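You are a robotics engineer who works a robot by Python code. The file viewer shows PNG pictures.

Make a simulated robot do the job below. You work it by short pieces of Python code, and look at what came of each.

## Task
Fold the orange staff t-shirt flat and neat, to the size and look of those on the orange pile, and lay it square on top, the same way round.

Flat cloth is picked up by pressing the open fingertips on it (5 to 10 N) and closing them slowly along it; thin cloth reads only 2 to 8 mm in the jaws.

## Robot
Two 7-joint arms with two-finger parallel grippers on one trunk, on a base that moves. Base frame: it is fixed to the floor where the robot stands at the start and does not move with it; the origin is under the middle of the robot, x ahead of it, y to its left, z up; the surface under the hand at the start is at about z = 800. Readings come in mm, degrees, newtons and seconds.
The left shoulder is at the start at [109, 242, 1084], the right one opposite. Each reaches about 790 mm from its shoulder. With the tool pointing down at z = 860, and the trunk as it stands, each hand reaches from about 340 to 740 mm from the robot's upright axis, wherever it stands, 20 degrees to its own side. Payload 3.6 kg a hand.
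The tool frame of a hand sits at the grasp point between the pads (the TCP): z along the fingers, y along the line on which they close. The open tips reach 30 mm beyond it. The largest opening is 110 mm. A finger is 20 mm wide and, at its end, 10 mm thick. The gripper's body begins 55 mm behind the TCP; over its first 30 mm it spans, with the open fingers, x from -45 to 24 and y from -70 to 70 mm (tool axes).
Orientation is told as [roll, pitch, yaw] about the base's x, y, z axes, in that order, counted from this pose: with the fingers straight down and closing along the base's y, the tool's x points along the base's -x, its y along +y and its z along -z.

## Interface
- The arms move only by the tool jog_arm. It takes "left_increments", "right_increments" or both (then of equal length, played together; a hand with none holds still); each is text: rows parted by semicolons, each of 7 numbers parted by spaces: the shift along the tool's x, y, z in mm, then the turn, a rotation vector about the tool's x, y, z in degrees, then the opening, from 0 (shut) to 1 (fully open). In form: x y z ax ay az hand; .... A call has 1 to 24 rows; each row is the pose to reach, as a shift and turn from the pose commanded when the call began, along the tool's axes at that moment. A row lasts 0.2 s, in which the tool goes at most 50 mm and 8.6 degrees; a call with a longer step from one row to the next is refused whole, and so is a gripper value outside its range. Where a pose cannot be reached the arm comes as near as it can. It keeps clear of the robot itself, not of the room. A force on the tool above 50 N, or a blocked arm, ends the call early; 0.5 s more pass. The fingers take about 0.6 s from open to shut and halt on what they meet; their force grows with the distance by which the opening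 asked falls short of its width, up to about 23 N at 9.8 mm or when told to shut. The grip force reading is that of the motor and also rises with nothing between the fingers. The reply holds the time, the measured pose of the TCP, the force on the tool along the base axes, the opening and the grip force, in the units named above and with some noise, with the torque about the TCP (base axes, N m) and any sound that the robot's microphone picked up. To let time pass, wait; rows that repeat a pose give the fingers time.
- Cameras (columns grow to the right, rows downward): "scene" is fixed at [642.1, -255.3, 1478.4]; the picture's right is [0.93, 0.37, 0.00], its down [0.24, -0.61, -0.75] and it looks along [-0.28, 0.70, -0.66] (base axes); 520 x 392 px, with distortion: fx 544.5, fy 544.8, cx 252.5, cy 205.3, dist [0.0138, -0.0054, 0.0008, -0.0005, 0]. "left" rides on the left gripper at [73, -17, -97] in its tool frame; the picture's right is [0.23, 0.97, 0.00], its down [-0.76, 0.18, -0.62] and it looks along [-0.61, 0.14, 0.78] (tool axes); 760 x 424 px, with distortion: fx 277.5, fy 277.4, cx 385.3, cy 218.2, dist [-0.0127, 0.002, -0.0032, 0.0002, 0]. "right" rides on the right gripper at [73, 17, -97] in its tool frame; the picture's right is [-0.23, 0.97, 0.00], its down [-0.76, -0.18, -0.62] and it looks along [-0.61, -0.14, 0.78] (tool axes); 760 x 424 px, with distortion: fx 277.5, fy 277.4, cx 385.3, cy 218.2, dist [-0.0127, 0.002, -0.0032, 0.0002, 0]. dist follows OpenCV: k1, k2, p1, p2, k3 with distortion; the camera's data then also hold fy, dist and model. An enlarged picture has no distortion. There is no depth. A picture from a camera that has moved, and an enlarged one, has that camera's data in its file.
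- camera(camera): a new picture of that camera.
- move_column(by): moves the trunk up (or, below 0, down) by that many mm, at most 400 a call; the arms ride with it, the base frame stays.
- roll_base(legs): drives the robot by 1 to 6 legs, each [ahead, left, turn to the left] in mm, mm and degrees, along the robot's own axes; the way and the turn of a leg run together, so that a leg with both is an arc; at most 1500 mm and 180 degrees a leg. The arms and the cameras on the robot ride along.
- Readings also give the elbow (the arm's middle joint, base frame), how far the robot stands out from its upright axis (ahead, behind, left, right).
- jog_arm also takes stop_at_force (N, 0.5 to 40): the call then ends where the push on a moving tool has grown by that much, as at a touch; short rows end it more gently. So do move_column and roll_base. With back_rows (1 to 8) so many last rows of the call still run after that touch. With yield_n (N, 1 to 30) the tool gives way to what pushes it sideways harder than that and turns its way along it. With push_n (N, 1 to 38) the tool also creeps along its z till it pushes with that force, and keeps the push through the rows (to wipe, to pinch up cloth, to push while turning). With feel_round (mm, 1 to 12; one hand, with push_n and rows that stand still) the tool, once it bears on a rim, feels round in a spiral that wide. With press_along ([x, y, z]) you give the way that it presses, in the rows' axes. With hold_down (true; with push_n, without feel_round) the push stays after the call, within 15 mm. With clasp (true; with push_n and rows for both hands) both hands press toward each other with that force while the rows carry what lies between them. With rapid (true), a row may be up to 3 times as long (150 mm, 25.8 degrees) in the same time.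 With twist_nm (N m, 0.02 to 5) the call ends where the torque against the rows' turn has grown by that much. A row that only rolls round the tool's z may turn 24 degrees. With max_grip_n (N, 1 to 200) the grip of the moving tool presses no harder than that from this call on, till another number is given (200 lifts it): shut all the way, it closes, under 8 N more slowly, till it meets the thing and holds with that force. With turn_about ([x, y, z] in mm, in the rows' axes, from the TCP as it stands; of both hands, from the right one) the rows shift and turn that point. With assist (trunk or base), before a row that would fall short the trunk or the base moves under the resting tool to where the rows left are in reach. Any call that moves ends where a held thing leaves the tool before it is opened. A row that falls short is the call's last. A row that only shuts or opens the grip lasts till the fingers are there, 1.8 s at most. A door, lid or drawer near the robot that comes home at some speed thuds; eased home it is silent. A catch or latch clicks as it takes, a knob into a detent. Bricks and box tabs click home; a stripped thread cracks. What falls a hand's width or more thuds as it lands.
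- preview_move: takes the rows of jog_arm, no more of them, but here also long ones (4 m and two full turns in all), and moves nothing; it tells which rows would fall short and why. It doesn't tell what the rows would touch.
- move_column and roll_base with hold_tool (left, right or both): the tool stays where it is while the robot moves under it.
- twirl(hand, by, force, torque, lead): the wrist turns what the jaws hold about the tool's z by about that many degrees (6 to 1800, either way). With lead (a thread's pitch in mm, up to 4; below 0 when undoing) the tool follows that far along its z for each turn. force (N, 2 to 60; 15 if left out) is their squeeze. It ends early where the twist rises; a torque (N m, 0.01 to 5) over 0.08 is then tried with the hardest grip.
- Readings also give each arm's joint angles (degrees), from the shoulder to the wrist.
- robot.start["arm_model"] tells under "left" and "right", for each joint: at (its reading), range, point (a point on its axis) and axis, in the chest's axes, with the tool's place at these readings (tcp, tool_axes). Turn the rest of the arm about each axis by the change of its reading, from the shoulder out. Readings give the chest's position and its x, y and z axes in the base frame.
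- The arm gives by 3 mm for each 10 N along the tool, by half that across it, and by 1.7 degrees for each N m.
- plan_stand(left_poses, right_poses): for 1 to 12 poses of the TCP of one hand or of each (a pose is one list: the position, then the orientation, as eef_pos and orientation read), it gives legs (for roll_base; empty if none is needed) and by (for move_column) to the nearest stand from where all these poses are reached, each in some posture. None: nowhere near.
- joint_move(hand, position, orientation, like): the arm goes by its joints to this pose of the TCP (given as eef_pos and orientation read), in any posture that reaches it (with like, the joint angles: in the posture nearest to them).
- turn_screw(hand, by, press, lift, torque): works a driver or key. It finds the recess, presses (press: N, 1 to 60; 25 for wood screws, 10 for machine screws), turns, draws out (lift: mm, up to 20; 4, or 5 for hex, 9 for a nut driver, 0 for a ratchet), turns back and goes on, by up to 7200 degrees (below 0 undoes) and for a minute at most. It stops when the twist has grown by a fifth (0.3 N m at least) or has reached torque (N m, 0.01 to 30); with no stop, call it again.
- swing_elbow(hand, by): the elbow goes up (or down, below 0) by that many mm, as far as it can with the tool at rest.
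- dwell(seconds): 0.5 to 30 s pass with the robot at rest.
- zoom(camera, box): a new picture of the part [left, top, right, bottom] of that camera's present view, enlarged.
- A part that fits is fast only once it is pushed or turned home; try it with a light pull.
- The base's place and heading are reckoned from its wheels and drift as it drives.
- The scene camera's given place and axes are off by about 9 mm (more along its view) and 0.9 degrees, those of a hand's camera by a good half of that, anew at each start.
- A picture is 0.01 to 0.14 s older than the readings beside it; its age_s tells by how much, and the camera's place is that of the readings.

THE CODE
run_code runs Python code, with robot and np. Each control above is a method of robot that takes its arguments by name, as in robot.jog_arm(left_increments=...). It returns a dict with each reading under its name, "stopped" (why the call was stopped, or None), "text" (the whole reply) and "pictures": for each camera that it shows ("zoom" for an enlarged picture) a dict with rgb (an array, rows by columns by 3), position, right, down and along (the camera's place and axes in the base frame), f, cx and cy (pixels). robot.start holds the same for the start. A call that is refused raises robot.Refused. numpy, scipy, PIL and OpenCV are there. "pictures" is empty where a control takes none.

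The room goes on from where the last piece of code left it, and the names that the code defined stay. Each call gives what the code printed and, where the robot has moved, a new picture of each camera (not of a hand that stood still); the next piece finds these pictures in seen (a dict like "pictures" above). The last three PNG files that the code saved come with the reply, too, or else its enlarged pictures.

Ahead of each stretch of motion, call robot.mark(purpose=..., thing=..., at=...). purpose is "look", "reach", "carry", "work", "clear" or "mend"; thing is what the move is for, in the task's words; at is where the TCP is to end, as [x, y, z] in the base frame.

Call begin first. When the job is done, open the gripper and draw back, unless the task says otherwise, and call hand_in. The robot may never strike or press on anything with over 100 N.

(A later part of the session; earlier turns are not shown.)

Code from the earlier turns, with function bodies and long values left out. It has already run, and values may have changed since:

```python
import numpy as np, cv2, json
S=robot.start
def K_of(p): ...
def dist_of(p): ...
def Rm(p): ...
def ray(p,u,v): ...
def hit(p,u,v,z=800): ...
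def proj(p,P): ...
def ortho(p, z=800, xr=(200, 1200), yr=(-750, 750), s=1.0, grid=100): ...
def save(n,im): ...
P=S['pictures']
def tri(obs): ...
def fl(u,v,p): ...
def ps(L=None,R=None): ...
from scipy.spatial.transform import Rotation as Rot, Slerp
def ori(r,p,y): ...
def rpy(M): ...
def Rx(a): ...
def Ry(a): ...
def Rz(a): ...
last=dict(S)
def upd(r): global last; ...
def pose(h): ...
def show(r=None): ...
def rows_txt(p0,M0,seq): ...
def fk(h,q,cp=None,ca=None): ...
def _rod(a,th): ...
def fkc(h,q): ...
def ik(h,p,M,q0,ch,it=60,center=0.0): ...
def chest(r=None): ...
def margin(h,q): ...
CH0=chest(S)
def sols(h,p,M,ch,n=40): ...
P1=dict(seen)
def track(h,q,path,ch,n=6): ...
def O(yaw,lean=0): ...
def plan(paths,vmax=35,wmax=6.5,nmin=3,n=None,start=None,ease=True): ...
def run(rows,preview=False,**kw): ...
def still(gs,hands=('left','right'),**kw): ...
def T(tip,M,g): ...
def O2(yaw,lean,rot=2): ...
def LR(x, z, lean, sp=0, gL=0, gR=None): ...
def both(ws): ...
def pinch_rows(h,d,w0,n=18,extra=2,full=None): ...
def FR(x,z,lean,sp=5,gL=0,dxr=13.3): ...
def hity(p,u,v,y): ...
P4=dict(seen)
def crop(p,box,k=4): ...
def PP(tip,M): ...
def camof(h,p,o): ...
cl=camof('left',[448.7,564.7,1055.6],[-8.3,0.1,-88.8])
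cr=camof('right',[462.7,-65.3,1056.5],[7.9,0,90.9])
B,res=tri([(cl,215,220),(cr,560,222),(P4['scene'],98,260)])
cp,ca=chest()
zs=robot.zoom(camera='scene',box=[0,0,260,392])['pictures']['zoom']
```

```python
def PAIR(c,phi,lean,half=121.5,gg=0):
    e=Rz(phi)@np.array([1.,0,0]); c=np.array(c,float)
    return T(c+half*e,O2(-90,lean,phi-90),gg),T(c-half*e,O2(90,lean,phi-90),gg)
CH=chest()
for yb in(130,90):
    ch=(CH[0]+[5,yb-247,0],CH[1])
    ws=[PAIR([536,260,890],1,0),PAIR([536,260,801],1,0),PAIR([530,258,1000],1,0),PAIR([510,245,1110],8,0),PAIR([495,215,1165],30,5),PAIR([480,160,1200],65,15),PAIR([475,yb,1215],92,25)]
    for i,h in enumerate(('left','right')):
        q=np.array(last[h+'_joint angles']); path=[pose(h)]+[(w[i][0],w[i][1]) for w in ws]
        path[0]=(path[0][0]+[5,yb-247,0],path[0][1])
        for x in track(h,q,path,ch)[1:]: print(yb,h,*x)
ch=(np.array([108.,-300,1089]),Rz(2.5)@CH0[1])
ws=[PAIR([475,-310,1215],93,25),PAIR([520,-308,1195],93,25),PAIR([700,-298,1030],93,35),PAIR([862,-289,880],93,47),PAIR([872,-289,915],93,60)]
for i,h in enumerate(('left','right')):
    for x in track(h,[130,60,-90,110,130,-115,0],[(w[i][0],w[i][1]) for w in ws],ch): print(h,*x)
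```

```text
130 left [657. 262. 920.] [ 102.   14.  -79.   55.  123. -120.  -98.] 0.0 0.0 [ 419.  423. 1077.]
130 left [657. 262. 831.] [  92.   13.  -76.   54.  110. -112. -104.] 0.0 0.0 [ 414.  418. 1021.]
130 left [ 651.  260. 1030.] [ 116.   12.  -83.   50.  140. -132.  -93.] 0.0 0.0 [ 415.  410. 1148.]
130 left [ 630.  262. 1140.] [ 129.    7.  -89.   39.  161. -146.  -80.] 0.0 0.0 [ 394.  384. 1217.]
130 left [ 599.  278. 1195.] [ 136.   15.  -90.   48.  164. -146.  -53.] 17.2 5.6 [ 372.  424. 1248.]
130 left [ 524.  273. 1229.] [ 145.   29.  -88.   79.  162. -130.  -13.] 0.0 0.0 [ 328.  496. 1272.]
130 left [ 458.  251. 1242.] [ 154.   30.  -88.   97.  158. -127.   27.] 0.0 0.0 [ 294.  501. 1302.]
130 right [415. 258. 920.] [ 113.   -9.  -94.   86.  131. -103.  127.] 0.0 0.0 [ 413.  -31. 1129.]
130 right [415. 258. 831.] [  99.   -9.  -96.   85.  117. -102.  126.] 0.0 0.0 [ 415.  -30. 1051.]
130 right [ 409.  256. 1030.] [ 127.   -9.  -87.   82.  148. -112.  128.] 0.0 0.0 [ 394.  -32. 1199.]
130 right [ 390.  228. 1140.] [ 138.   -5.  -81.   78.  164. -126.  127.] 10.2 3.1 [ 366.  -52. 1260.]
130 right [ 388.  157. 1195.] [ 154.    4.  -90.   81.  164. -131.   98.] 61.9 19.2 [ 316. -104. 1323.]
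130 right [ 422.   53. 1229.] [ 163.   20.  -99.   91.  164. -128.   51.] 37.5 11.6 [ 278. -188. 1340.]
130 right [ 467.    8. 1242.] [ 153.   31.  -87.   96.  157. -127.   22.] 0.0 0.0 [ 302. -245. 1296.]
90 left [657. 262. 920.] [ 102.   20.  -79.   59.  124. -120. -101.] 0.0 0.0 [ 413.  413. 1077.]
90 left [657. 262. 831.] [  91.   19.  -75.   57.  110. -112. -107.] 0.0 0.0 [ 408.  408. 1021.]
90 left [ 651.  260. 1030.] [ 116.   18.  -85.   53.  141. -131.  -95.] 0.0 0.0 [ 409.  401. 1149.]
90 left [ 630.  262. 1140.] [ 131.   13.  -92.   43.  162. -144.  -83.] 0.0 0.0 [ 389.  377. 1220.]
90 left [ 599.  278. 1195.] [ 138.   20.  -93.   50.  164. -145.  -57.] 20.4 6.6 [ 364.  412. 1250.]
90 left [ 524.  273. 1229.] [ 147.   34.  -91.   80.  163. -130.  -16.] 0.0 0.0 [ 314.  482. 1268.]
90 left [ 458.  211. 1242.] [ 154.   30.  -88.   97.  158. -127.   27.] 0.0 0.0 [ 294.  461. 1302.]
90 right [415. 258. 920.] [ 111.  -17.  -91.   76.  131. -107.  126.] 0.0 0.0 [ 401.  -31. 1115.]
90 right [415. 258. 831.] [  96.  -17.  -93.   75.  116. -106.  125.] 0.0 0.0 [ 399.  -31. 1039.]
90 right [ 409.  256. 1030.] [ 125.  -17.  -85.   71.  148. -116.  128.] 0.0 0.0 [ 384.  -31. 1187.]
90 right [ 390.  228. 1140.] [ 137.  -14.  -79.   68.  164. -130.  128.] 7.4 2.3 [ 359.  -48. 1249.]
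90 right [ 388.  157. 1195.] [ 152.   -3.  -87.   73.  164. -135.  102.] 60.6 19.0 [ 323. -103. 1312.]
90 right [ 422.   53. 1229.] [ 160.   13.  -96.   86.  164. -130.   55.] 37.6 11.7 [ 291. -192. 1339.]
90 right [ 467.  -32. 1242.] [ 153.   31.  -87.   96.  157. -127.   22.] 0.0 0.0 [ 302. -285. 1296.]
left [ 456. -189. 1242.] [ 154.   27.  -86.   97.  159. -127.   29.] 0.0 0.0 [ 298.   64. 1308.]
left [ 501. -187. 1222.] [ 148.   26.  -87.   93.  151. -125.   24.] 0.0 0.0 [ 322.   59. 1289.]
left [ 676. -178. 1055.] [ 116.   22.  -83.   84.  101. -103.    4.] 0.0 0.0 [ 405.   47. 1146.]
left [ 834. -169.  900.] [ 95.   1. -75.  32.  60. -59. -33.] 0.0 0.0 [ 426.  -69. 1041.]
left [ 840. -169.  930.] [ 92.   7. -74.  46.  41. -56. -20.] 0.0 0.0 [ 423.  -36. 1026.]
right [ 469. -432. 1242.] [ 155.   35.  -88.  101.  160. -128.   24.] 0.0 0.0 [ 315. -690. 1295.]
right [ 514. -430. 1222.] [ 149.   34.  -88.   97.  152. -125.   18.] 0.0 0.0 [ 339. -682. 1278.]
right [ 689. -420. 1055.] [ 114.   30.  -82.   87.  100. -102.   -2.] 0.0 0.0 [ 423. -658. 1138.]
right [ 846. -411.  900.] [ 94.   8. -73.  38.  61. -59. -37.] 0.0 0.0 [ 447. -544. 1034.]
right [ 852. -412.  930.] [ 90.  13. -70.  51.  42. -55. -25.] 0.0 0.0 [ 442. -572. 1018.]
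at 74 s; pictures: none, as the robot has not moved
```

```python
def tilt(lx,ly):  # lean the fingers toward +x by lx and toward +y by ly degrees
    return Rot.from_rotvec(np.radians([ly,-lx,0])).as_matrix()
def PAIR2(c,phi,tl,tr,half=121.5,gg=0):
    e=Rz(phi)@np.array([1.,0,0]); c=np.array(c,float)
    return T(c+half*e,tilt(*tl)@ori(0,0,phi-180),gg),T(c-half*e,tilt(*tr)@ori(0,0,phi),gg)
yb=127; ch=(CH[0]+[4,yb-247,0],CH[1])
WS=[PAIR2([536,260,890],1,(0,0),(0,0)),PAIR2([536,260,801],1,(0,0),(0,0)),PAIR2([536,260,1000],1,(0,0),(0,0)),PAIR2([536,260,1140],2,(10,0),(6,14)),PAIR2([530,240,1170],25,(17,0),(15,16)),PAIR2([515,185,1195],60,(22,0),(23,9)),PAIR2([500,yb,1218],90,(25,0),(25,0))]
for i,h in enumerate(('left','right')):
    q=np.array(last[h+'_joint angles']); path=[pose(h)]+[(w[i][0],w[i][1]) for w in WS]
    for x in track(h,q,path[1:],ch): print(h,*x)
```

```text
left [657. 262. 920.] [ 102.   15.  -79.   55.  123. -120.  -99.] 0.0 0.0 [ 418.  422. 1077.]
left [657. 262. 831.] [  91.   14.  -75.   54.  109. -112. -105.] 0.0 0.0 [ 413.  417. 1021.]
left [ 657.  262. 1030.] [ 115.   11.  -81.   46.  139. -133.  -94.] 0.0 0.0 [ 415.  401. 1146.]
left [ 652.  264. 1170.] [ 130.    7.  -80.   37.  144. -140.  -93.] 0.0 0.0 [ 391.  379. 1221.]
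left [ 631.  291. 1199.] [ 135.   18.  -85.   56.  144. -132.  -69.] 0.0 0.0 [ 372.  440. 1240.]
left [ 565.  290. 1223.] [ 143.   28.  -89.   78.  148. -127.  -24.] 0.0 0.0 [ 334.  491. 1265.]
left [ 487.  248. 1245.] [ 151.   28.  -88.   91.  155. -127.   20.] 0.0 0.0 [ 306.  491. 1295.]
right [415. 258. 920.] [ 113.  -10.  -93.   86.  131. -104.  127.] 0.0 0.0 [ 412.  -31. 1127.]
right [415. 258. 831.] [  99.  -10.  -96.   85.  117. -102.  126.] 0.0 0.0 [ 413.  -30. 1050.]
right [ 415.  258. 1030.] [ 126.  -10.  -87.   80.  148. -114.  128.] 0.0 0.0 [ 393.  -30. 1195.]
right [ 411.  249. 1169.] [ 135.   -3.  -73.   79.  151. -116.  127.] 0.0 0.0 [ 375.  -67. 1249.]
right [ 412.  180. 1198.] [ 138.   10.  -71.   93.  149. -115.  106.] 0.0 0.0 [ 368. -139. 1264.]
right [ 443.   75. 1222.] [ 146.   25.  -78.   99.  153. -120.   63.] 0.0 0.0 [ 332. -218. 1283.]
right [ 487.    6. 1245.] [ 152.   29.  -88.   91.  155. -128.   21.] 0.0 0.0 [ 309. -238. 1295.]
at 74 s; pictures: none, as the robot has not moved
```

```python
robot.mark(purpose='reach',thing='orange staff t-shirt',at=[657,262,915])
r=upd(robot.roll_base(legs=[[3,-120,0]],hold_tool='right')); show(r)
g3=76/110
wl,wr=PAIR2([536,260,880],1,(0,0),(0,0),gg=g3)
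rows=plan({'left':[(np.array([662,355,922.]),ori(0,0,-135),0.65),wl],'right':[(np.array([500,80,925.]),ori(0,0,45),0.65),wr]},vmax=35,wmax=7.5)
r=run(rows,preview=True)
if 'every row' in r['text']:
    r=run(rows); show(r)
```

```text
t 77.0 stopped None base [-3.3, 124.1, 0.4] chest [92.5, 123.9, 1088.9]
  left [669.1, 446.5, 919.4] [7.8, -0.1, -89.0] F [-0.3, -0.2, 0.2] w 66.2 gf 0.1 q [115.1, 37.8, -105.9, 63.9, 126.5, -93.6, -36.5] el [367.9, 536.9, 1124.9]
  right [678.7, -62.3, 919.4] [-8.3, 0.2, 91.5] F [-0.1, 0.1, 0.2] w 66.4 gf 0.1 q [114.1, 24.4, -104.1, 63.7, 125.3, -93.8, -24.4] el [406.9, -218.0, 1126.9]
preview 15 rows: every row is in reach
t 81.1 stopped None base [-3.3, 124.1, 0.4] chest [92.4, 123.6, 1088.7]
  left [657.4, 262.2, 910.1] [0.0, -0.1, -179.1] F [0.1, 0.1, 0.2] w 75.2 gf 0.2 q [106.9, 15.5, -91.7, 55.7, 128.2, -110.3, -103.8] el [416.0, 424.0, 1097.0]
  right [415.4, 256.6, 909.9] [-0.1, -0.2, 1.1] F [-0.2, -0.1, 0.1] w 75.4 gf 0.0 q [131.1, -14.7, -112.8, 85.4, 142.6, -77.3, 109.1] el [381.0, -11.0, 1206.9]
at 81 s; pictures: scene, right, left
```

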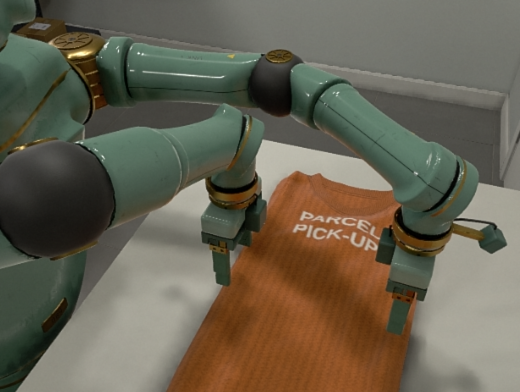

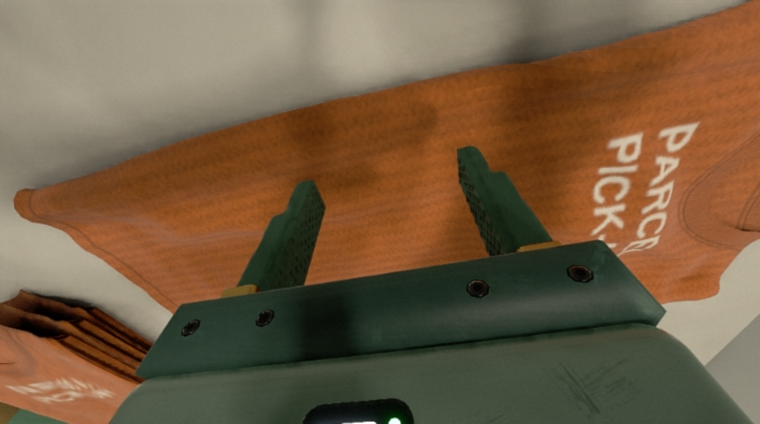

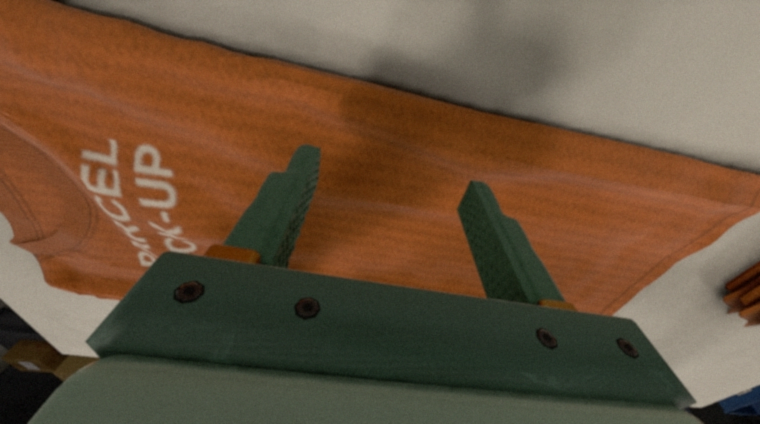

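```python
P5=dict(seen)
save('o_left.png',ortho(P5['left'],z=808,xr=(330,760),yr=(-150,700),s=1.5,grid=50))
save('o_right.png',ortho(P5['right'],z=808,xr=(330,760),yr=(-150,700),s=1.5,grid=50))
zr=robot.zoom(camera='right',box=[0,140,200,330])['pictures']['zoom']; save('z1.png',zr['rgb'][::-1,::-1])
```

```text
at 81 s; pictures: o_left.png, o_right.png, z1.png
```

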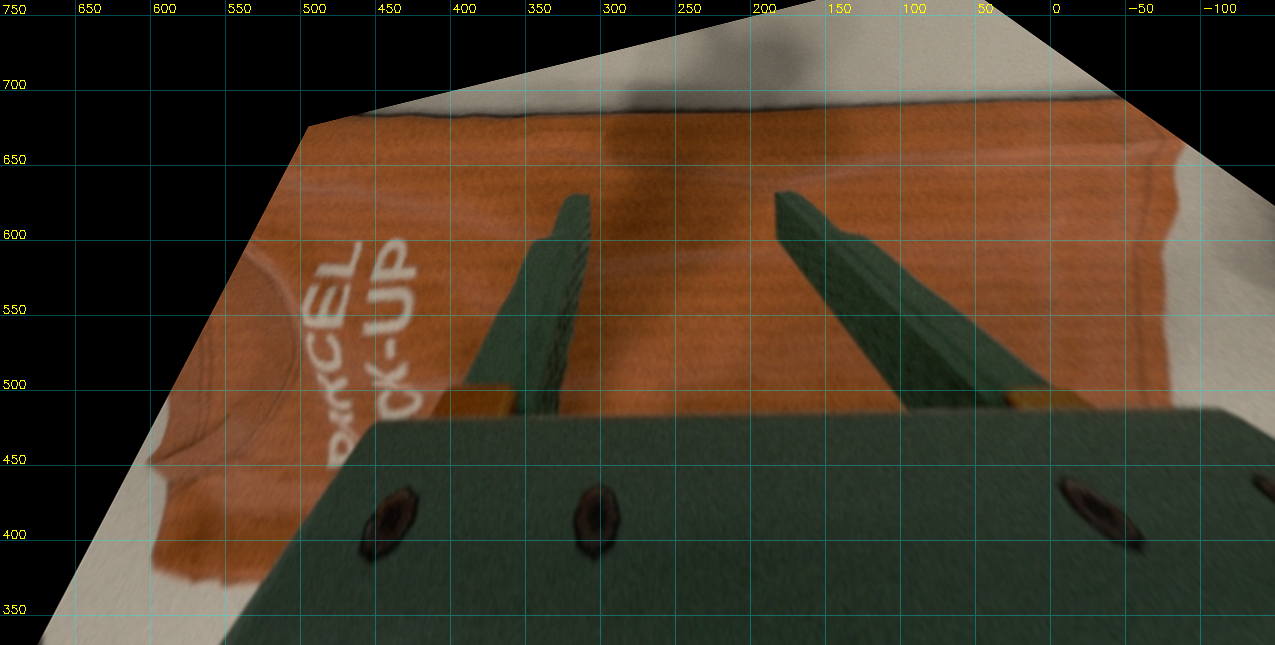

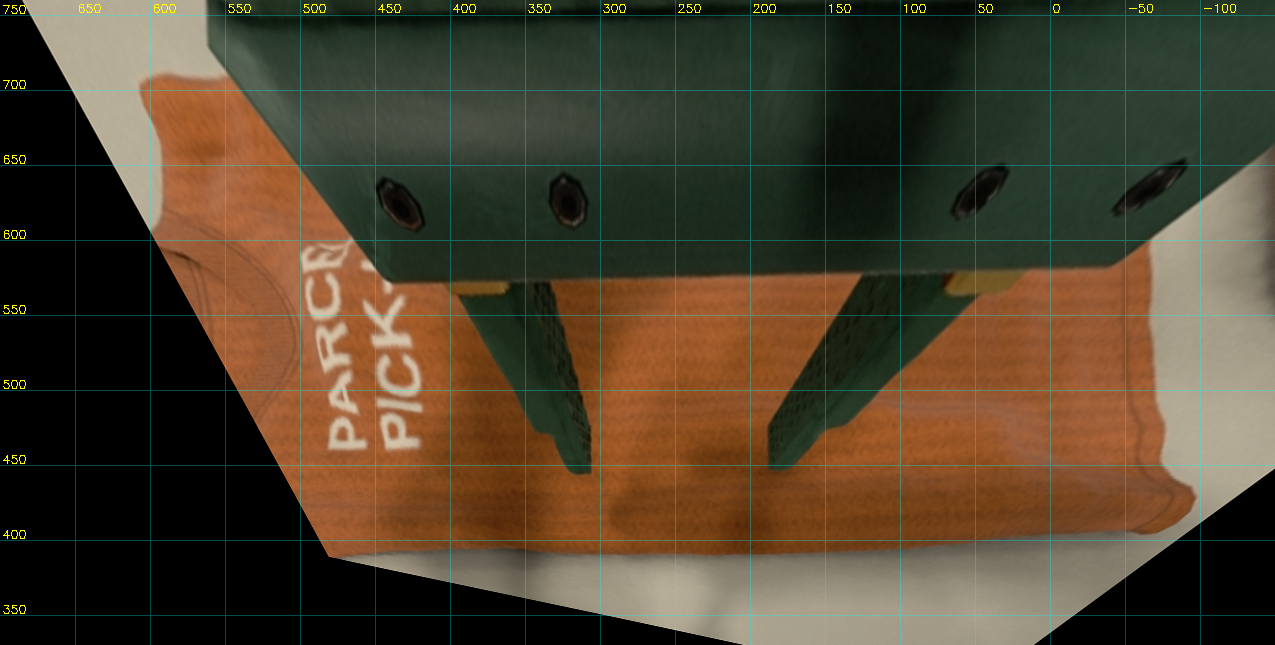

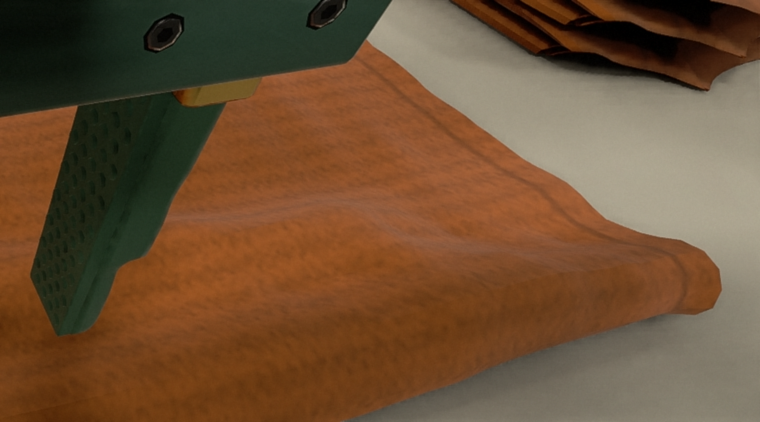

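```python
robot.mark(purpose='reach',thing='orange staff t-shirt',at=[661,266,834])
rows=plan(both([PAIR2([538,262,816],1.8,(0,0),(0,0),half=123,gg=g3)]),vmax=20)
r=run(rows); show(r)
r=still([g3]*6,push_n=8); show(r)
```

```text
t 82.8 stopped None base [-3.3, 124.1, 0.4] chest [92.0, 123.8, 1089.6]
  left [660.8, 265.3, 846.2] [-0.2, 0.3, -178.2] F [0.1, -0.1, 0.3] w 75.2 gf 0.1 q [100.2, 14.8, -91.9, 53.5, 120.2, -102.7, -107.8] el [416.0, 419.8, 1062.0]
  right [413.9, 258.0, 846.6] [0.2, 0.1, 1.6] F [-0.3, 0.1, 0.2] w 75.4 gf 0.1 q [119.0, -14.8, -113.2, 84.7, 129.9, -77.0, 113.1] el [400.0, -9.8, 1148.1]
t 84.4 stopped None base [-3.3, 124.1, 0.4] chest [91.1, 123.4, 1089.8]
  left [660.7, 265.6, 832.1] [0.0, 0.4, -178.2] F [-0.7, 0.7, 6.4] w 75.1 gf 0.0 q [98.5, 14.5, -91.7, 52.6, 118.4, -101.0, -109.1] el [415.9, 418.2, 1053.0]
  right [414.3, 258.6, 833.7] [0.2, 0.0, 1.6] F [-0.6, 0.0, 7.5] w 75.4 gf 0.1 q [117.3, -15.4, -114.2, 83.8, 128.4, -76.1, 112.8] el [401.0, -7.0, 1139.0]
at 85 s; pictures: scene, right, left
```

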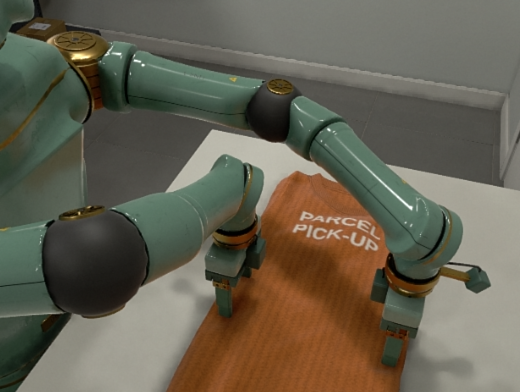

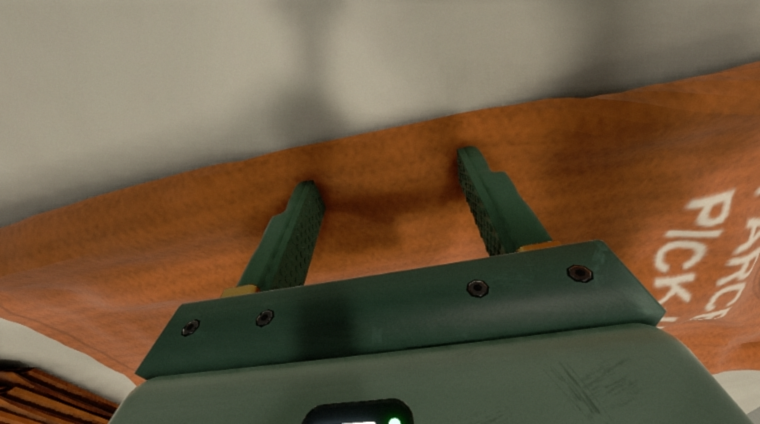

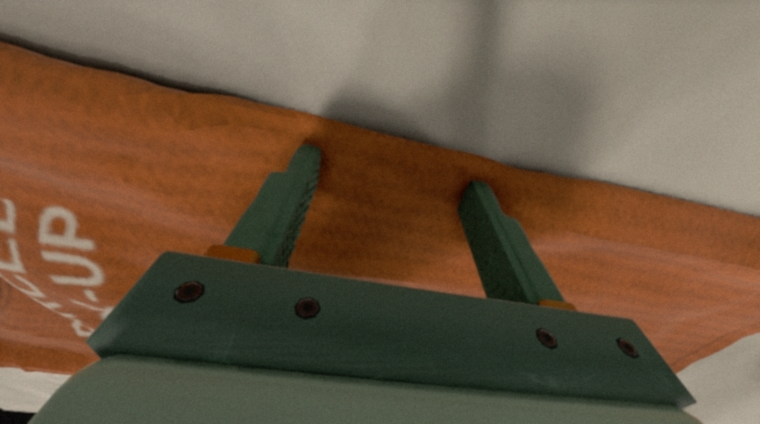

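```python
robot.mark(purpose='work',thing='orange staff t-shirt',at=[661,266,832])
r=still(list(np.linspace(g3,0,11)[1:])+[0,0],push_n=8,max_grip_n=22); show(r)
zr=robot.zoom(camera='right',box=[290,90,490,220])['pictures']['zoom']; save('z1.png',zr['rgb'][::-1,::-1])
zl=robot.zoom(camera='left',box=[290,90,490,220])['pictures']['zoom']; save('z2.png',zl['rgb'][::-1,::-1])
```

```text
t 87.4 stopped None base [-3.3, 124.1, 0.4] chest [91.1, 123.3, 1089.6]
  left [660.6, 265.3, 832.1] [0.1, 0.5, -178.0] F [-0.2, 0.2, 7.0] w 7.9 gf 16.6 q [98.5, 14.6, -91.5, 52.8, 118.3, -101.0, -108.9] el [416.0, 419.0, 1052.1]
  right [414.2, 258.3, 834.0] [0.4, 0.0, 1.5] F [-0.4, -0.9, 8.3] w 9.7 gf 23.0 q [117.4, -15.2, -114.2, 84.1, 128.2, -75.8, 113.0] el [401.0, -7.8, 1140.1]
at 87 s; pictures: scene, right, left, z1.png, z2.png
```

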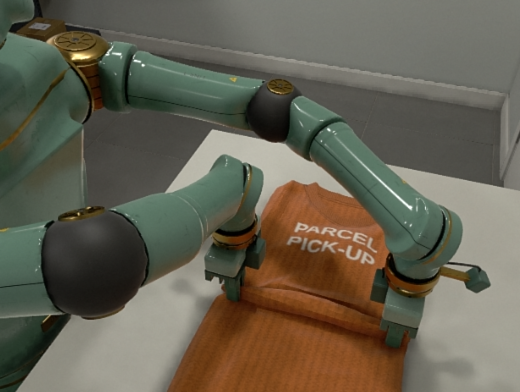

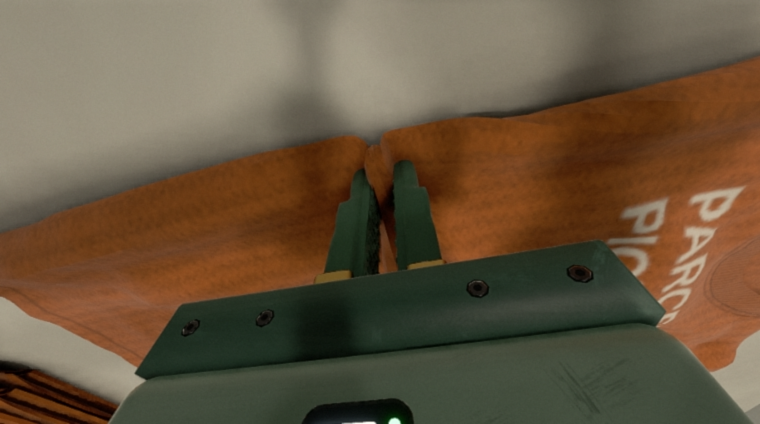

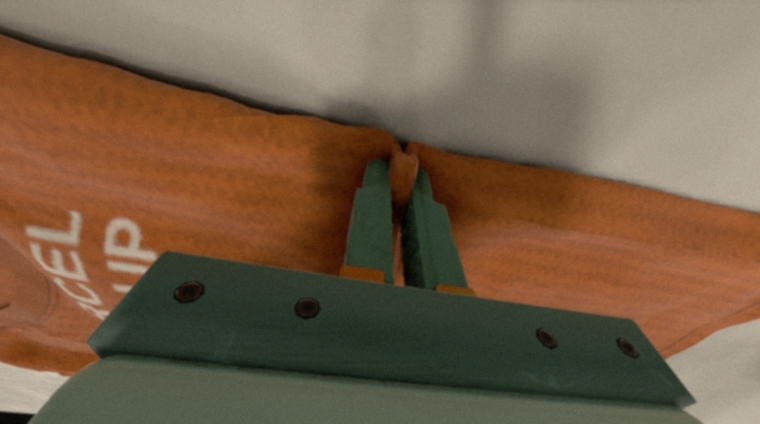

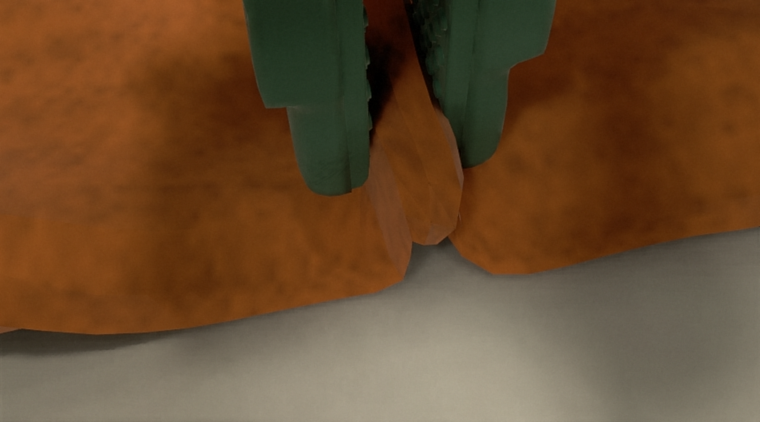

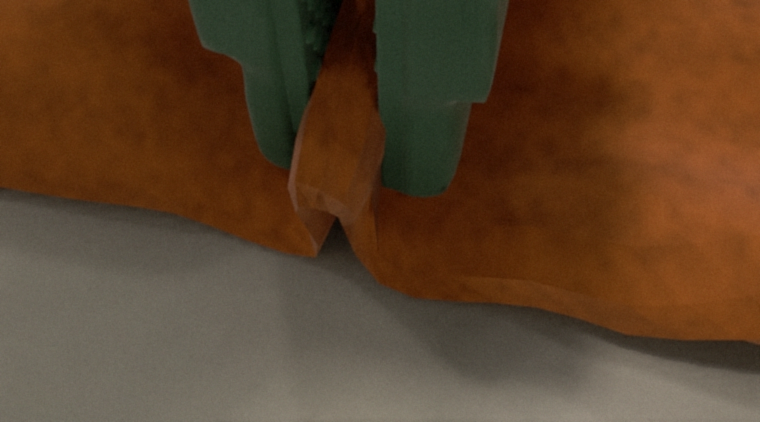

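```python
H=124
lift=[PAIR2([537.5,262,830],1.7,(0,0),(0,0),half=123.5),PAIR2([537.5,262,1000],1.7,(2,0),(1,3),half=H),PAIR2([537,262,1150],2,(11,0),(6,14),half=H)]
turn=[PAIR2([530,240,1175],25,(17,0),(15,16),half=H),PAIR2([515,185,1198],60,(22,0),(23,9),half=H),PAIR2([500,124,1220],90,(25,0),(25,0),half=H)]
r=run(plan(both(lift+turn),vmax=28),preview=True)
if 'every row' in r['text']:
    robot.mark(purpose='work',thing='orange staff t-shirt',at=[655,266,1180])
    r=run(plan(both(lift),vmax=26)); show(r)
```

```text
preview 30 rows: every row is in reach
t 91.0 stopped None base [-3.3, 124.1, 0.4] chest [91.8, 123.7, 1089.5]
  left [657.3, 266.8, 1176.1] [0.0, 10.8, -178.1] F [-0.6, -0.2, -0.6] w 7.7 gf 15.9 q [131.9, 5.6, -86.2, 32.9, 145.8, -136.3, -98.9] el [385.9, 369.0, 1231.1]
  right [410.8, 252.8, 1176.3] [13.6, -6.2, 1.3] F [0.0, 0.4, -0.8] w 9.4 gf 22.6 q [143.9, -3.3, -83.6, 76.0, 156.9, -106.0, 117.3] el [349.0, -69.0, 1285.0]
at 91 s; pictures: scene, right, left
```

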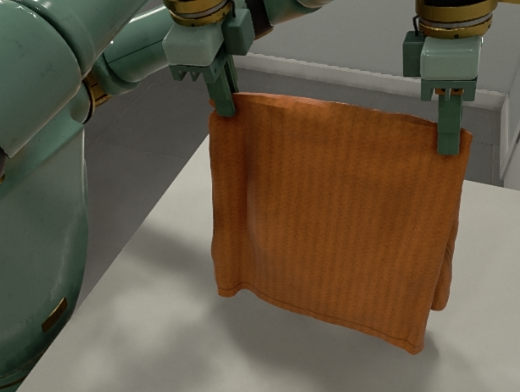

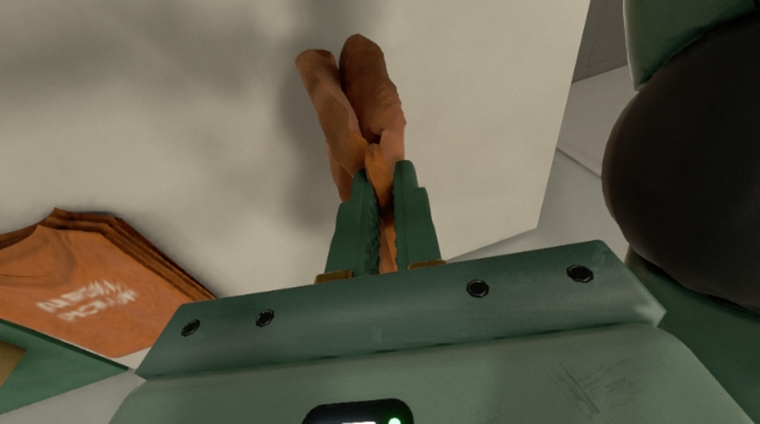

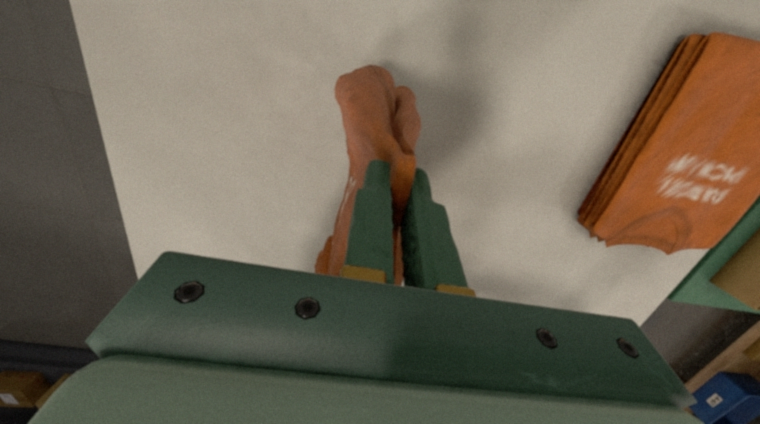

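```python
P6=dict(seen)
zl6=robot.zoom(camera='left',box=[560,20,760,270])['pictures']['zoom']
zr6=robot.zoom(camera='right',box=[0,195,230,370])['pictures']['zoom']
save('o1.png',np.hstack([ortho(zl6,z=853,xr=(480,940),yr=(-520,-100),s=1.5,grid=50),ortho(zr6,z=853,xr=(480,940),yr=(-520,-100),s=1.5,grid=50)]))
robot.mark(purpose='carry',thing='orange staff t-shirt',at=[487,248,1247])
r=run(plan(both(turn),vmax=20,wmax=5)); show(r)
```

```text
t 98.0 stopped None base [-3.3, 124.1, 0.4] chest [92.0, 123.5, 1089.3]
  left [488.2, 247.7, 1246.4] [24.8, -0.3, -90.0] F [-0.7, -0.3, -0.8] w 7.2 gf 14.6 q [154.7, 28.2, -92.8, 90.6, 155.0, -122.1, 15.4] el [292.8, 489.2, 1305.9]
  right [487.1, 0.0, 1246.1] [-25.1, -0.3, 90.0] F [-0.3, -0.2, -0.6] w 8.5 gf 20.2 q [145.6, 28.8, -79.5, 91.9, 157.0, -136.9, 29.1] el [327.1, -240.8, 1277.9]
at 98 s; pictures: scene, right, left, o1.png
```

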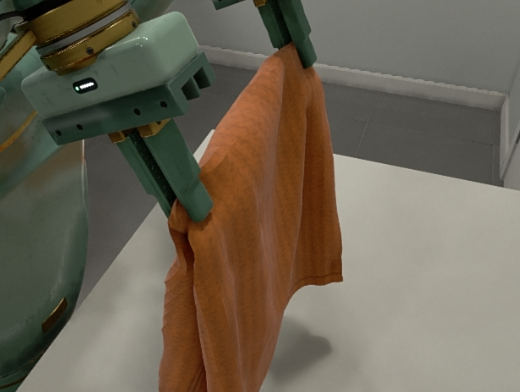

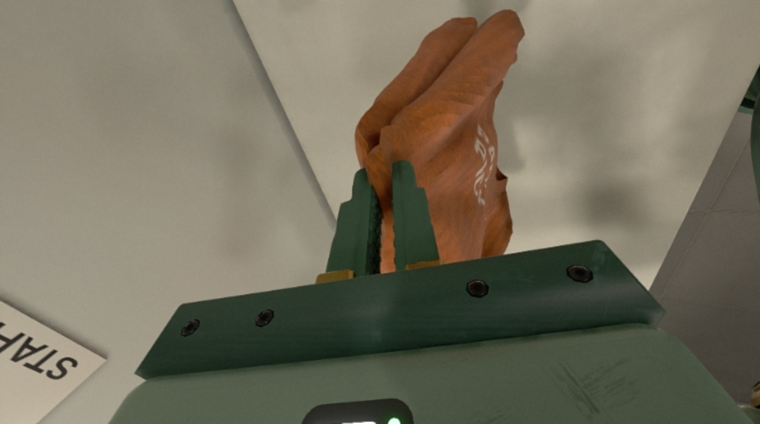

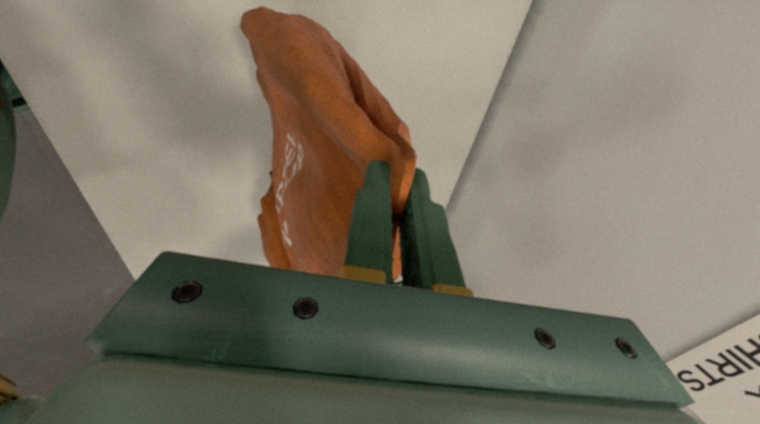

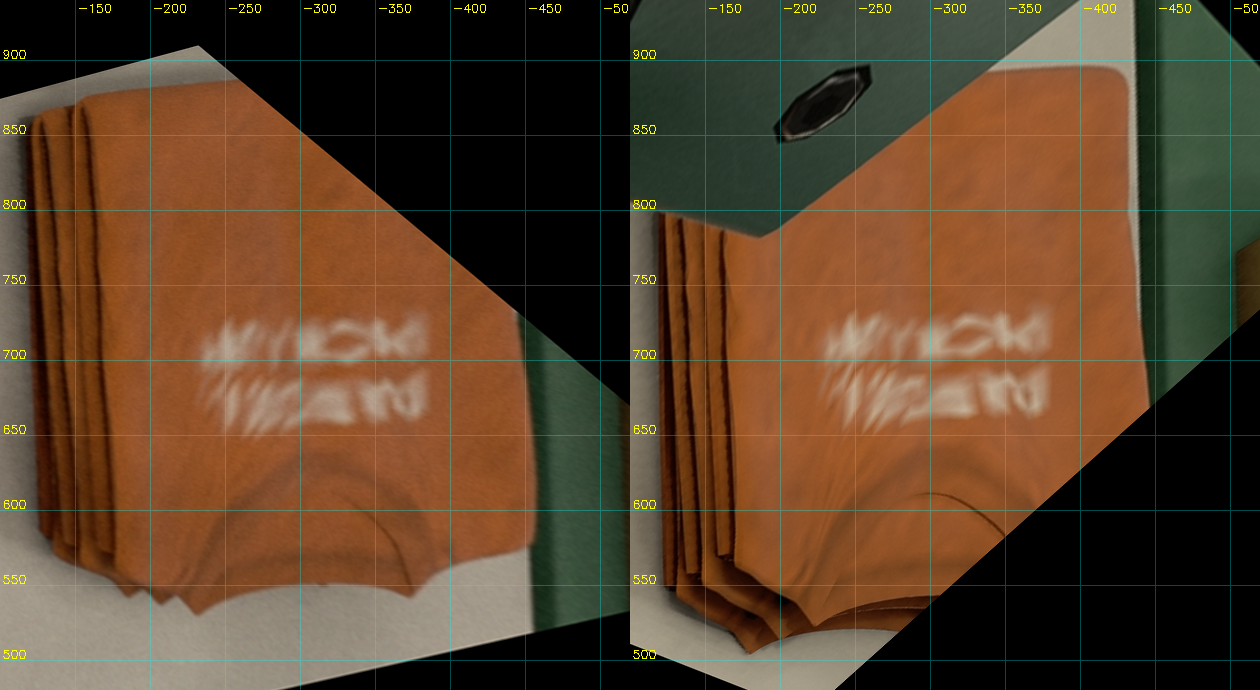

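```python
P7=dict(seen)
zr=robot.zoom(camera='right',box=[300,100,480,280])['pictures']['zoom']
zl=robot.zoom(camera='left',box=[300,100,480,280])['pictures']['zoom']
save('z1.png',np.hstack([zr['rgb'][::-1,::-1],zl['rgb'][::-1,::-1]]))
save('z2.png',np.hstack([crop(P7['right'],[0,284,140,424],3)[::-1,::-1],crop(P7['left'],[620,284,760,424],3)[::-1,::-1]]))
zs=robot.zoom(camera='scene',box=[120,20,400,392])['pictures']['zoom']; save('z3.png',cv2.resize(zs['rgb'],None,fx=2,fy=2,interpolation=cv2.INTER_CUBIC))
print('hem corner L',hity(P7['scene'],342,281,265).round())
print('collar tip',hity(P7['right'],507,177,50).round(),hity(P7['left'],272,173,200).round(), 'shoulder',hity(P7['right'],515,12,-22).round(),hity(P7['left'],255,10,272).round())
```

```text
hem corner L [570. 265. 893.]
collar tip [ 450.   50. 1137.] [ 456.  200. 1136.] shoulder [474. -22. 882.] [471. 272. 889.]
at 99 s; pictures: z1.png, z2.png, z3.png
```

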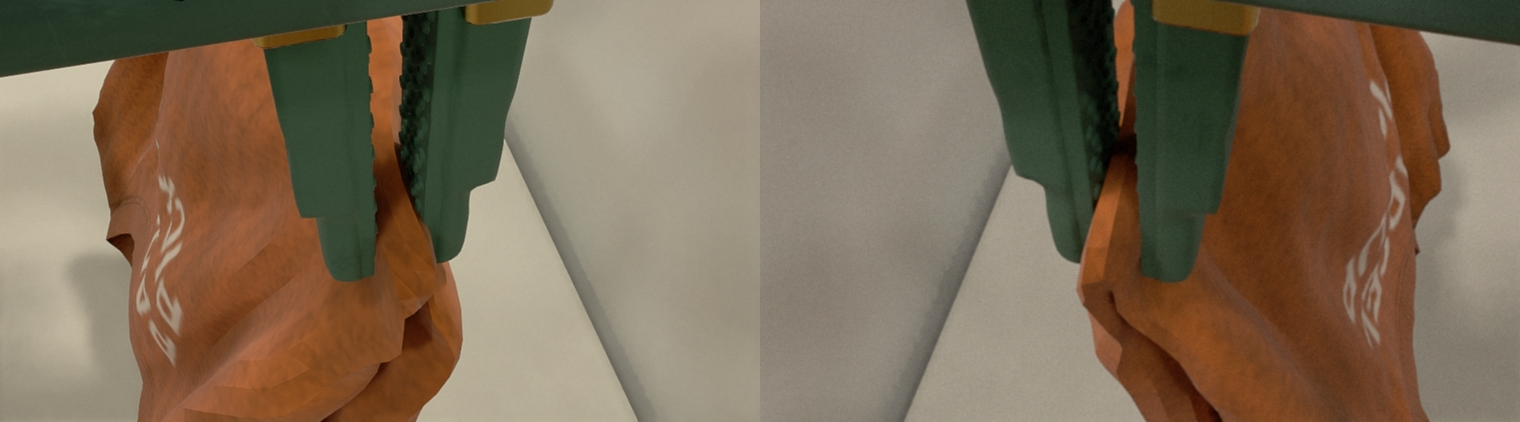

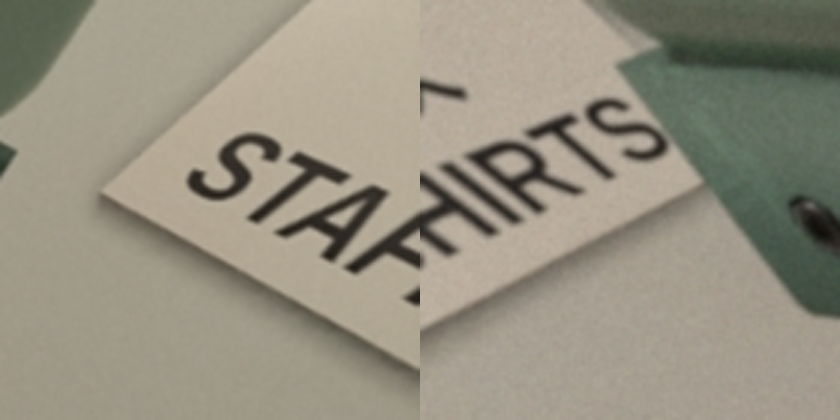

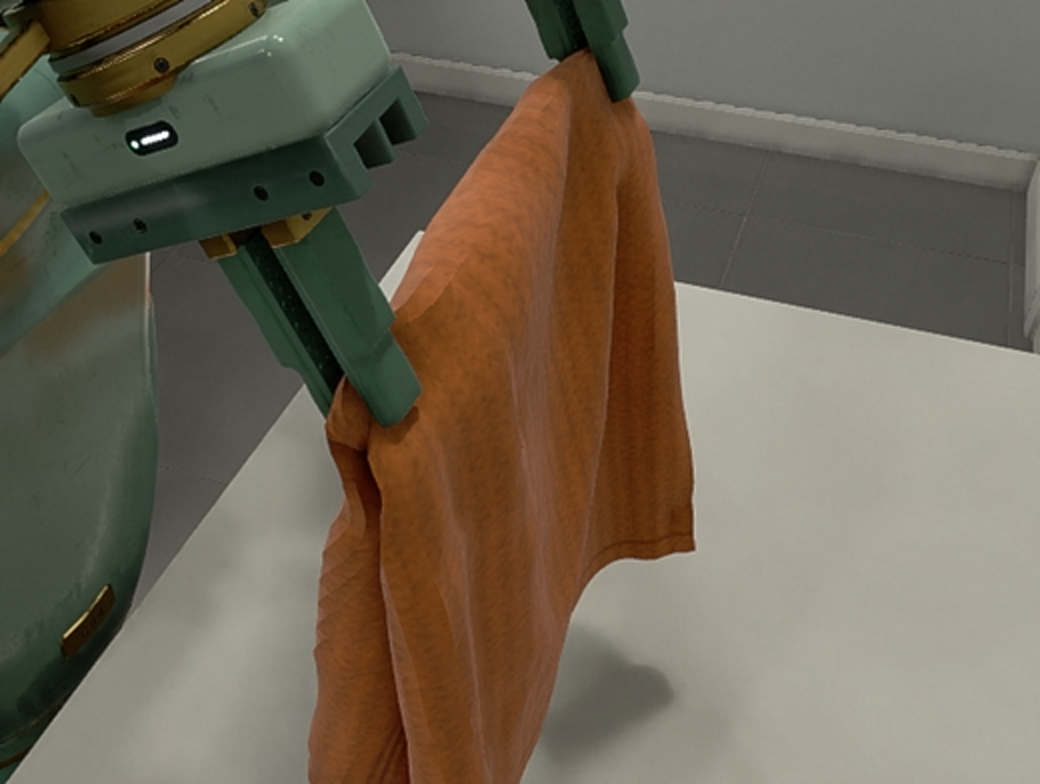

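```python
for z in(880,900,920): print(z,'scene corner',hit(P7['scene'],342,281,z).round(),hit(P7['scene'],290,292,z).round(),'left sil',hit(P7['left'],335,42,z).round(),hit(P7['left'],305,18,z).round(),hit(P7['left'],250,12,z).round(),'right',hit(P7['right'],472,19,z).round(),hit(P7['right'],445,22,z).round(),hit(P7['right'],515,12,z).round())
print('tip',tri([(P7['right'],507,177),(P7['left'],272,173)]))
for z in(820,840,860): print(z,'t91 hem corners',hit(P6['scene'],220,296,z).round(),hit(P6['scene'],420,353,z).round())
zl=robot.zoom(camera='left',box=[220,0,440,180])['pictures']['zoom']; zr=robot.zoom(camera='right',box=[340,0,560,180])['pictures']['zoom']
save('z1.png',np.hstack([zr['rgb'][::-1,::-1],zl['rgb'][::-1,::-1]]))
```

```text
880 scene corner [569. 277. 880.] [506. 230. 880.] left sil [575. 254. 880.] [532. 274. 880.] [466. 268. 880.] right [526. -24. 880.] [561. -27. 880.] [474. -22. 880.]
900 scene corner [571. 259. 900.] [510. 213. 900.] left sil [569. 257. 900.] [527. 276. 900.] [464. 270. 900.] right [521. -26. 900.] [555. -30. 900.] [472. -24. 900.]
920 scene corner [574. 241. 920.] [515. 197. 920.] left sil [562. 260. 920.] [523. 278. 920.] [463. 273. 920.] right [517. -29. 920.] [550. -32. 920.] [470. -26. 920.]
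tip (array([ 465.5,  126.6, 1019.3]), [4.3, 4.3])
820 t91 hem corners [394. 231. 820.] [697. 242. 820.]
840 t91 hem corners [402. 216. 840.] [695. 227. 840.]
860 t91 hem corners [409. 201. 860.] [693. 212. 860.]
at 99 s; pictures: z1.png
```

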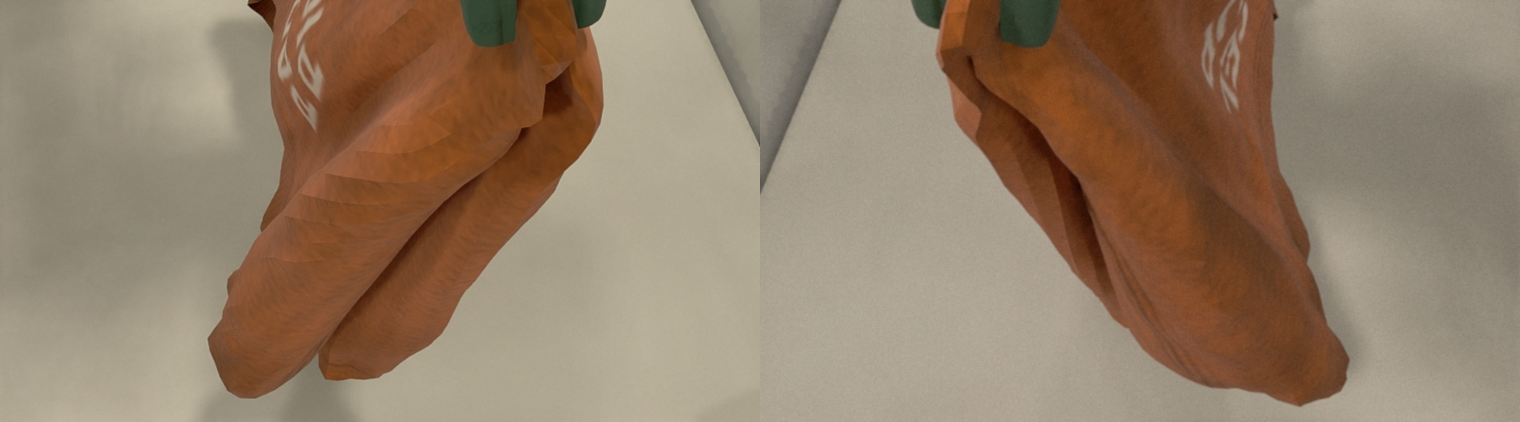

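```python
robot.mark(purpose='carry',thing='orange staff t-shirt',at=[504,-184,1246])
r=upd(robot.roll_base(legs=[[13,-432,0]])); show(r); print(r['chest axes'])
```

```text
t 101.6 stopped None base [18.1, -298.1, 0.5] chest [109.9, -300.1, 1089.3]
  left [506.4, -176.4, 1246.7] [24.8, -0.3, -90.1] F [-0.8, -0.5, -0.5] w 7.2 gf 14.7 q [154.7, 28.2, -92.8, 90.5, 155.0, -122.1, 15.4] el [312.0, 64.0, 1306.1]
  right [504.5, -424.0, 1246.7] [-25.1, -0.2, 90.0] F [-0.3, 0.4, -0.6] w 8.5 gf 20.3 q [145.7, 28.7, -79.5, 91.9, 157.1, -136.9, 29.1] el [344.0, -665.8, 1278.1]
[[0.9685, 0.0068, -0.2488], [-0.0072, 1.0, -0.0008], [0.2488, 0.0026, 0.9685]]
at 102 s; pictures: scene, right, left
```

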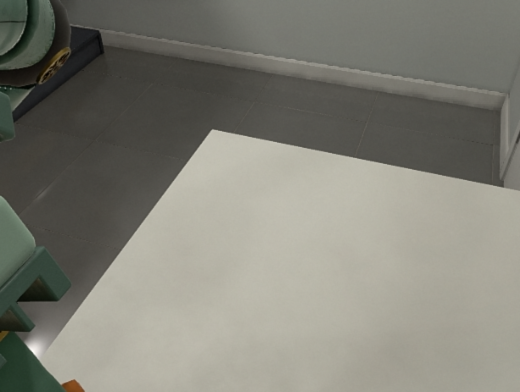

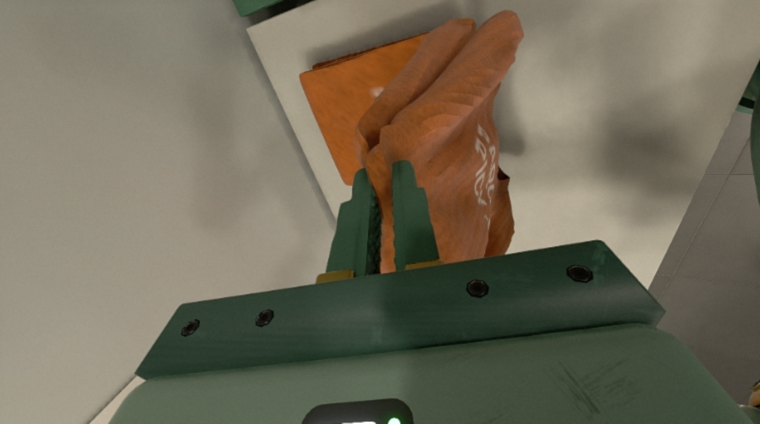

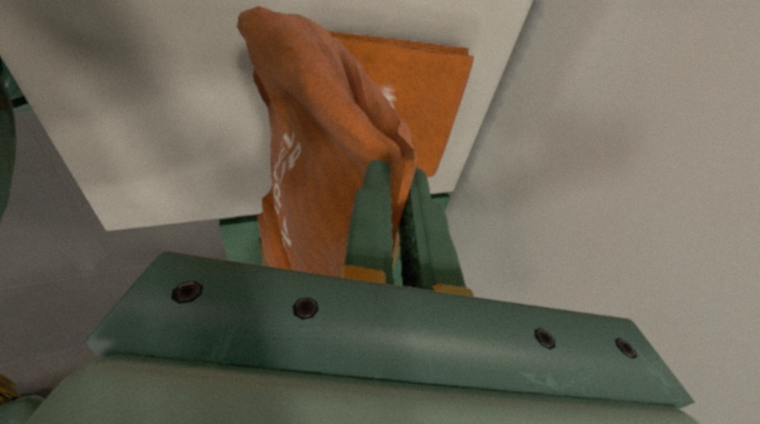

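```python
P8=dict(seen)
zl8=robot.zoom(camera='left',box=[310,15,500,200])['pictures']['zoom']; zr8=robot.zoom(camera='right',box=[280,10,470,200])['pictures']['zoom']
save('o1.png',np.hstack([ortho(zl8,z=853,xr=(480,940),yr=(-520,-100),s=1.5,grid=50),ortho(zr8,z=853,xr=(480,940),yr=(-520,-100),s=1.5,grid=50)]))
print('far left',tri([(P8['left'],473,57),(P8['right'],346,184)]),'far right',tri([(P8['left'],432,176),(P8['right'],299,74)]))
print('table',hit(P8['left'],106,230).round(),hit(P8['left'],3,65).round(),hit(P8['right'],757,65).round(),hit(P8['right'],662,268).round())
```

```text
far left (array([ 872.9, -156.4,  855.6]), [1.0, 1.0]) far right (array([ 880.6, -420.4,  861.1]), [1.5, 1.5])
table [ 221. -552.  800.] [ 208. -275.  800.] [ 220. -329.  800.] [199.  51. 800.]
at 103 s; pictures: o1.png
```

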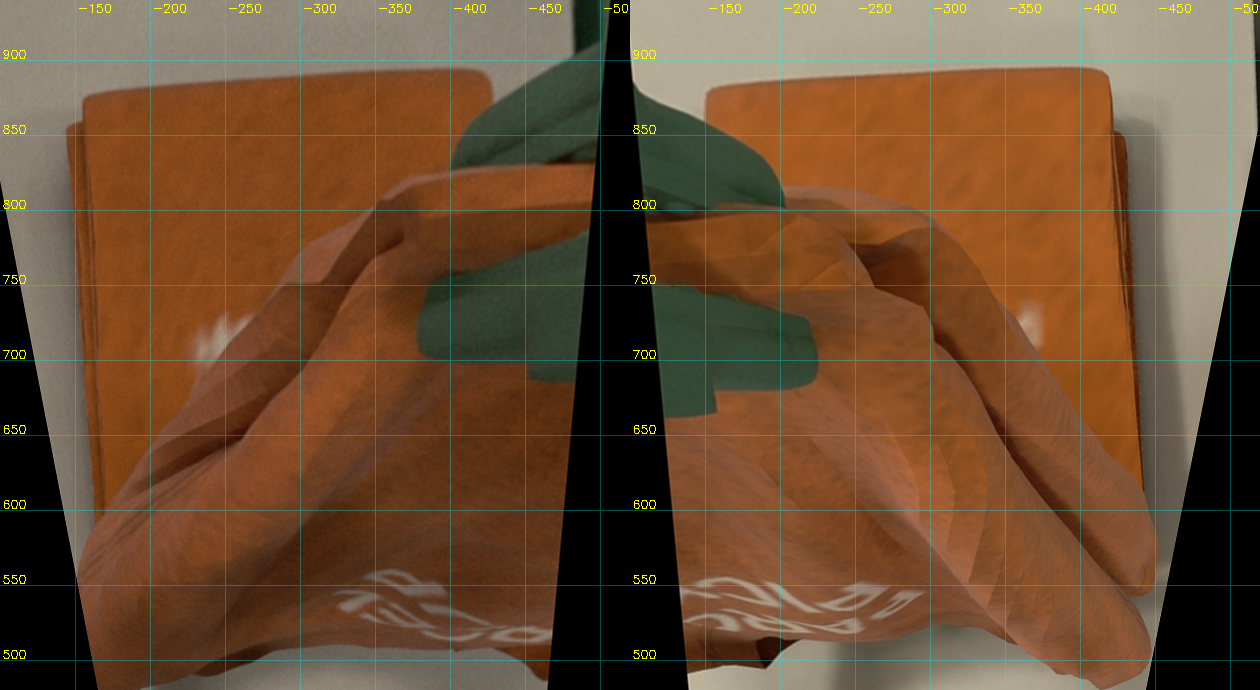

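```python
def LAY(x,z,lean,gg=0,dy=0,half=124): return PAIR([x,-288.5-(888-x)*0.055+dy,z],93.1,lean,half=half,gg=gg)
s1=[LAY(530,1192,25),LAY(580,1150,25),LAY(652,1095,25)]
s2=[LAY(740,1003,32),LAY(810,930,42),LAY(845,888,46)]
r=run(plan(both(s1+s2),vmax=22),preview=True)
if 'every row' in r['text']:
    robot.mark(purpose='carry',thing='orange staff t-shirt',at=[632,-178,1122])
    r=run(plan(both(s1),vmax=16),max_grip_n=22); show(r)
```

```text
preview 24 rows: every row is in reach
t 106.4 stopped None base [18.0, -298.2, 0.5] chest [110.2, -300.9, 1089.3]
  left [632.8, -179.6, 1122.3] [25.0, 0.0, -86.8] F [-0.7, -0.7, -0.2] w 7.2 gf 14.8 q [132.7, 24.2, -92.9, 82.4, 127.7, -109.3, 5.8] el [388.1, 44.0, 1224.0]
  right [646.4, -426.9, 1122.3] [-25.1, 0.3, 92.8] F [-0.2, -0.3, -0.6] w 8.5 gf 20.3 q [116.7, 23.4, -68.6, 80.6, 122.5, -129.5, 7.7] el [418.9, -640.1, 1157.9]
at 107 s; pictures: scene, right, left
```

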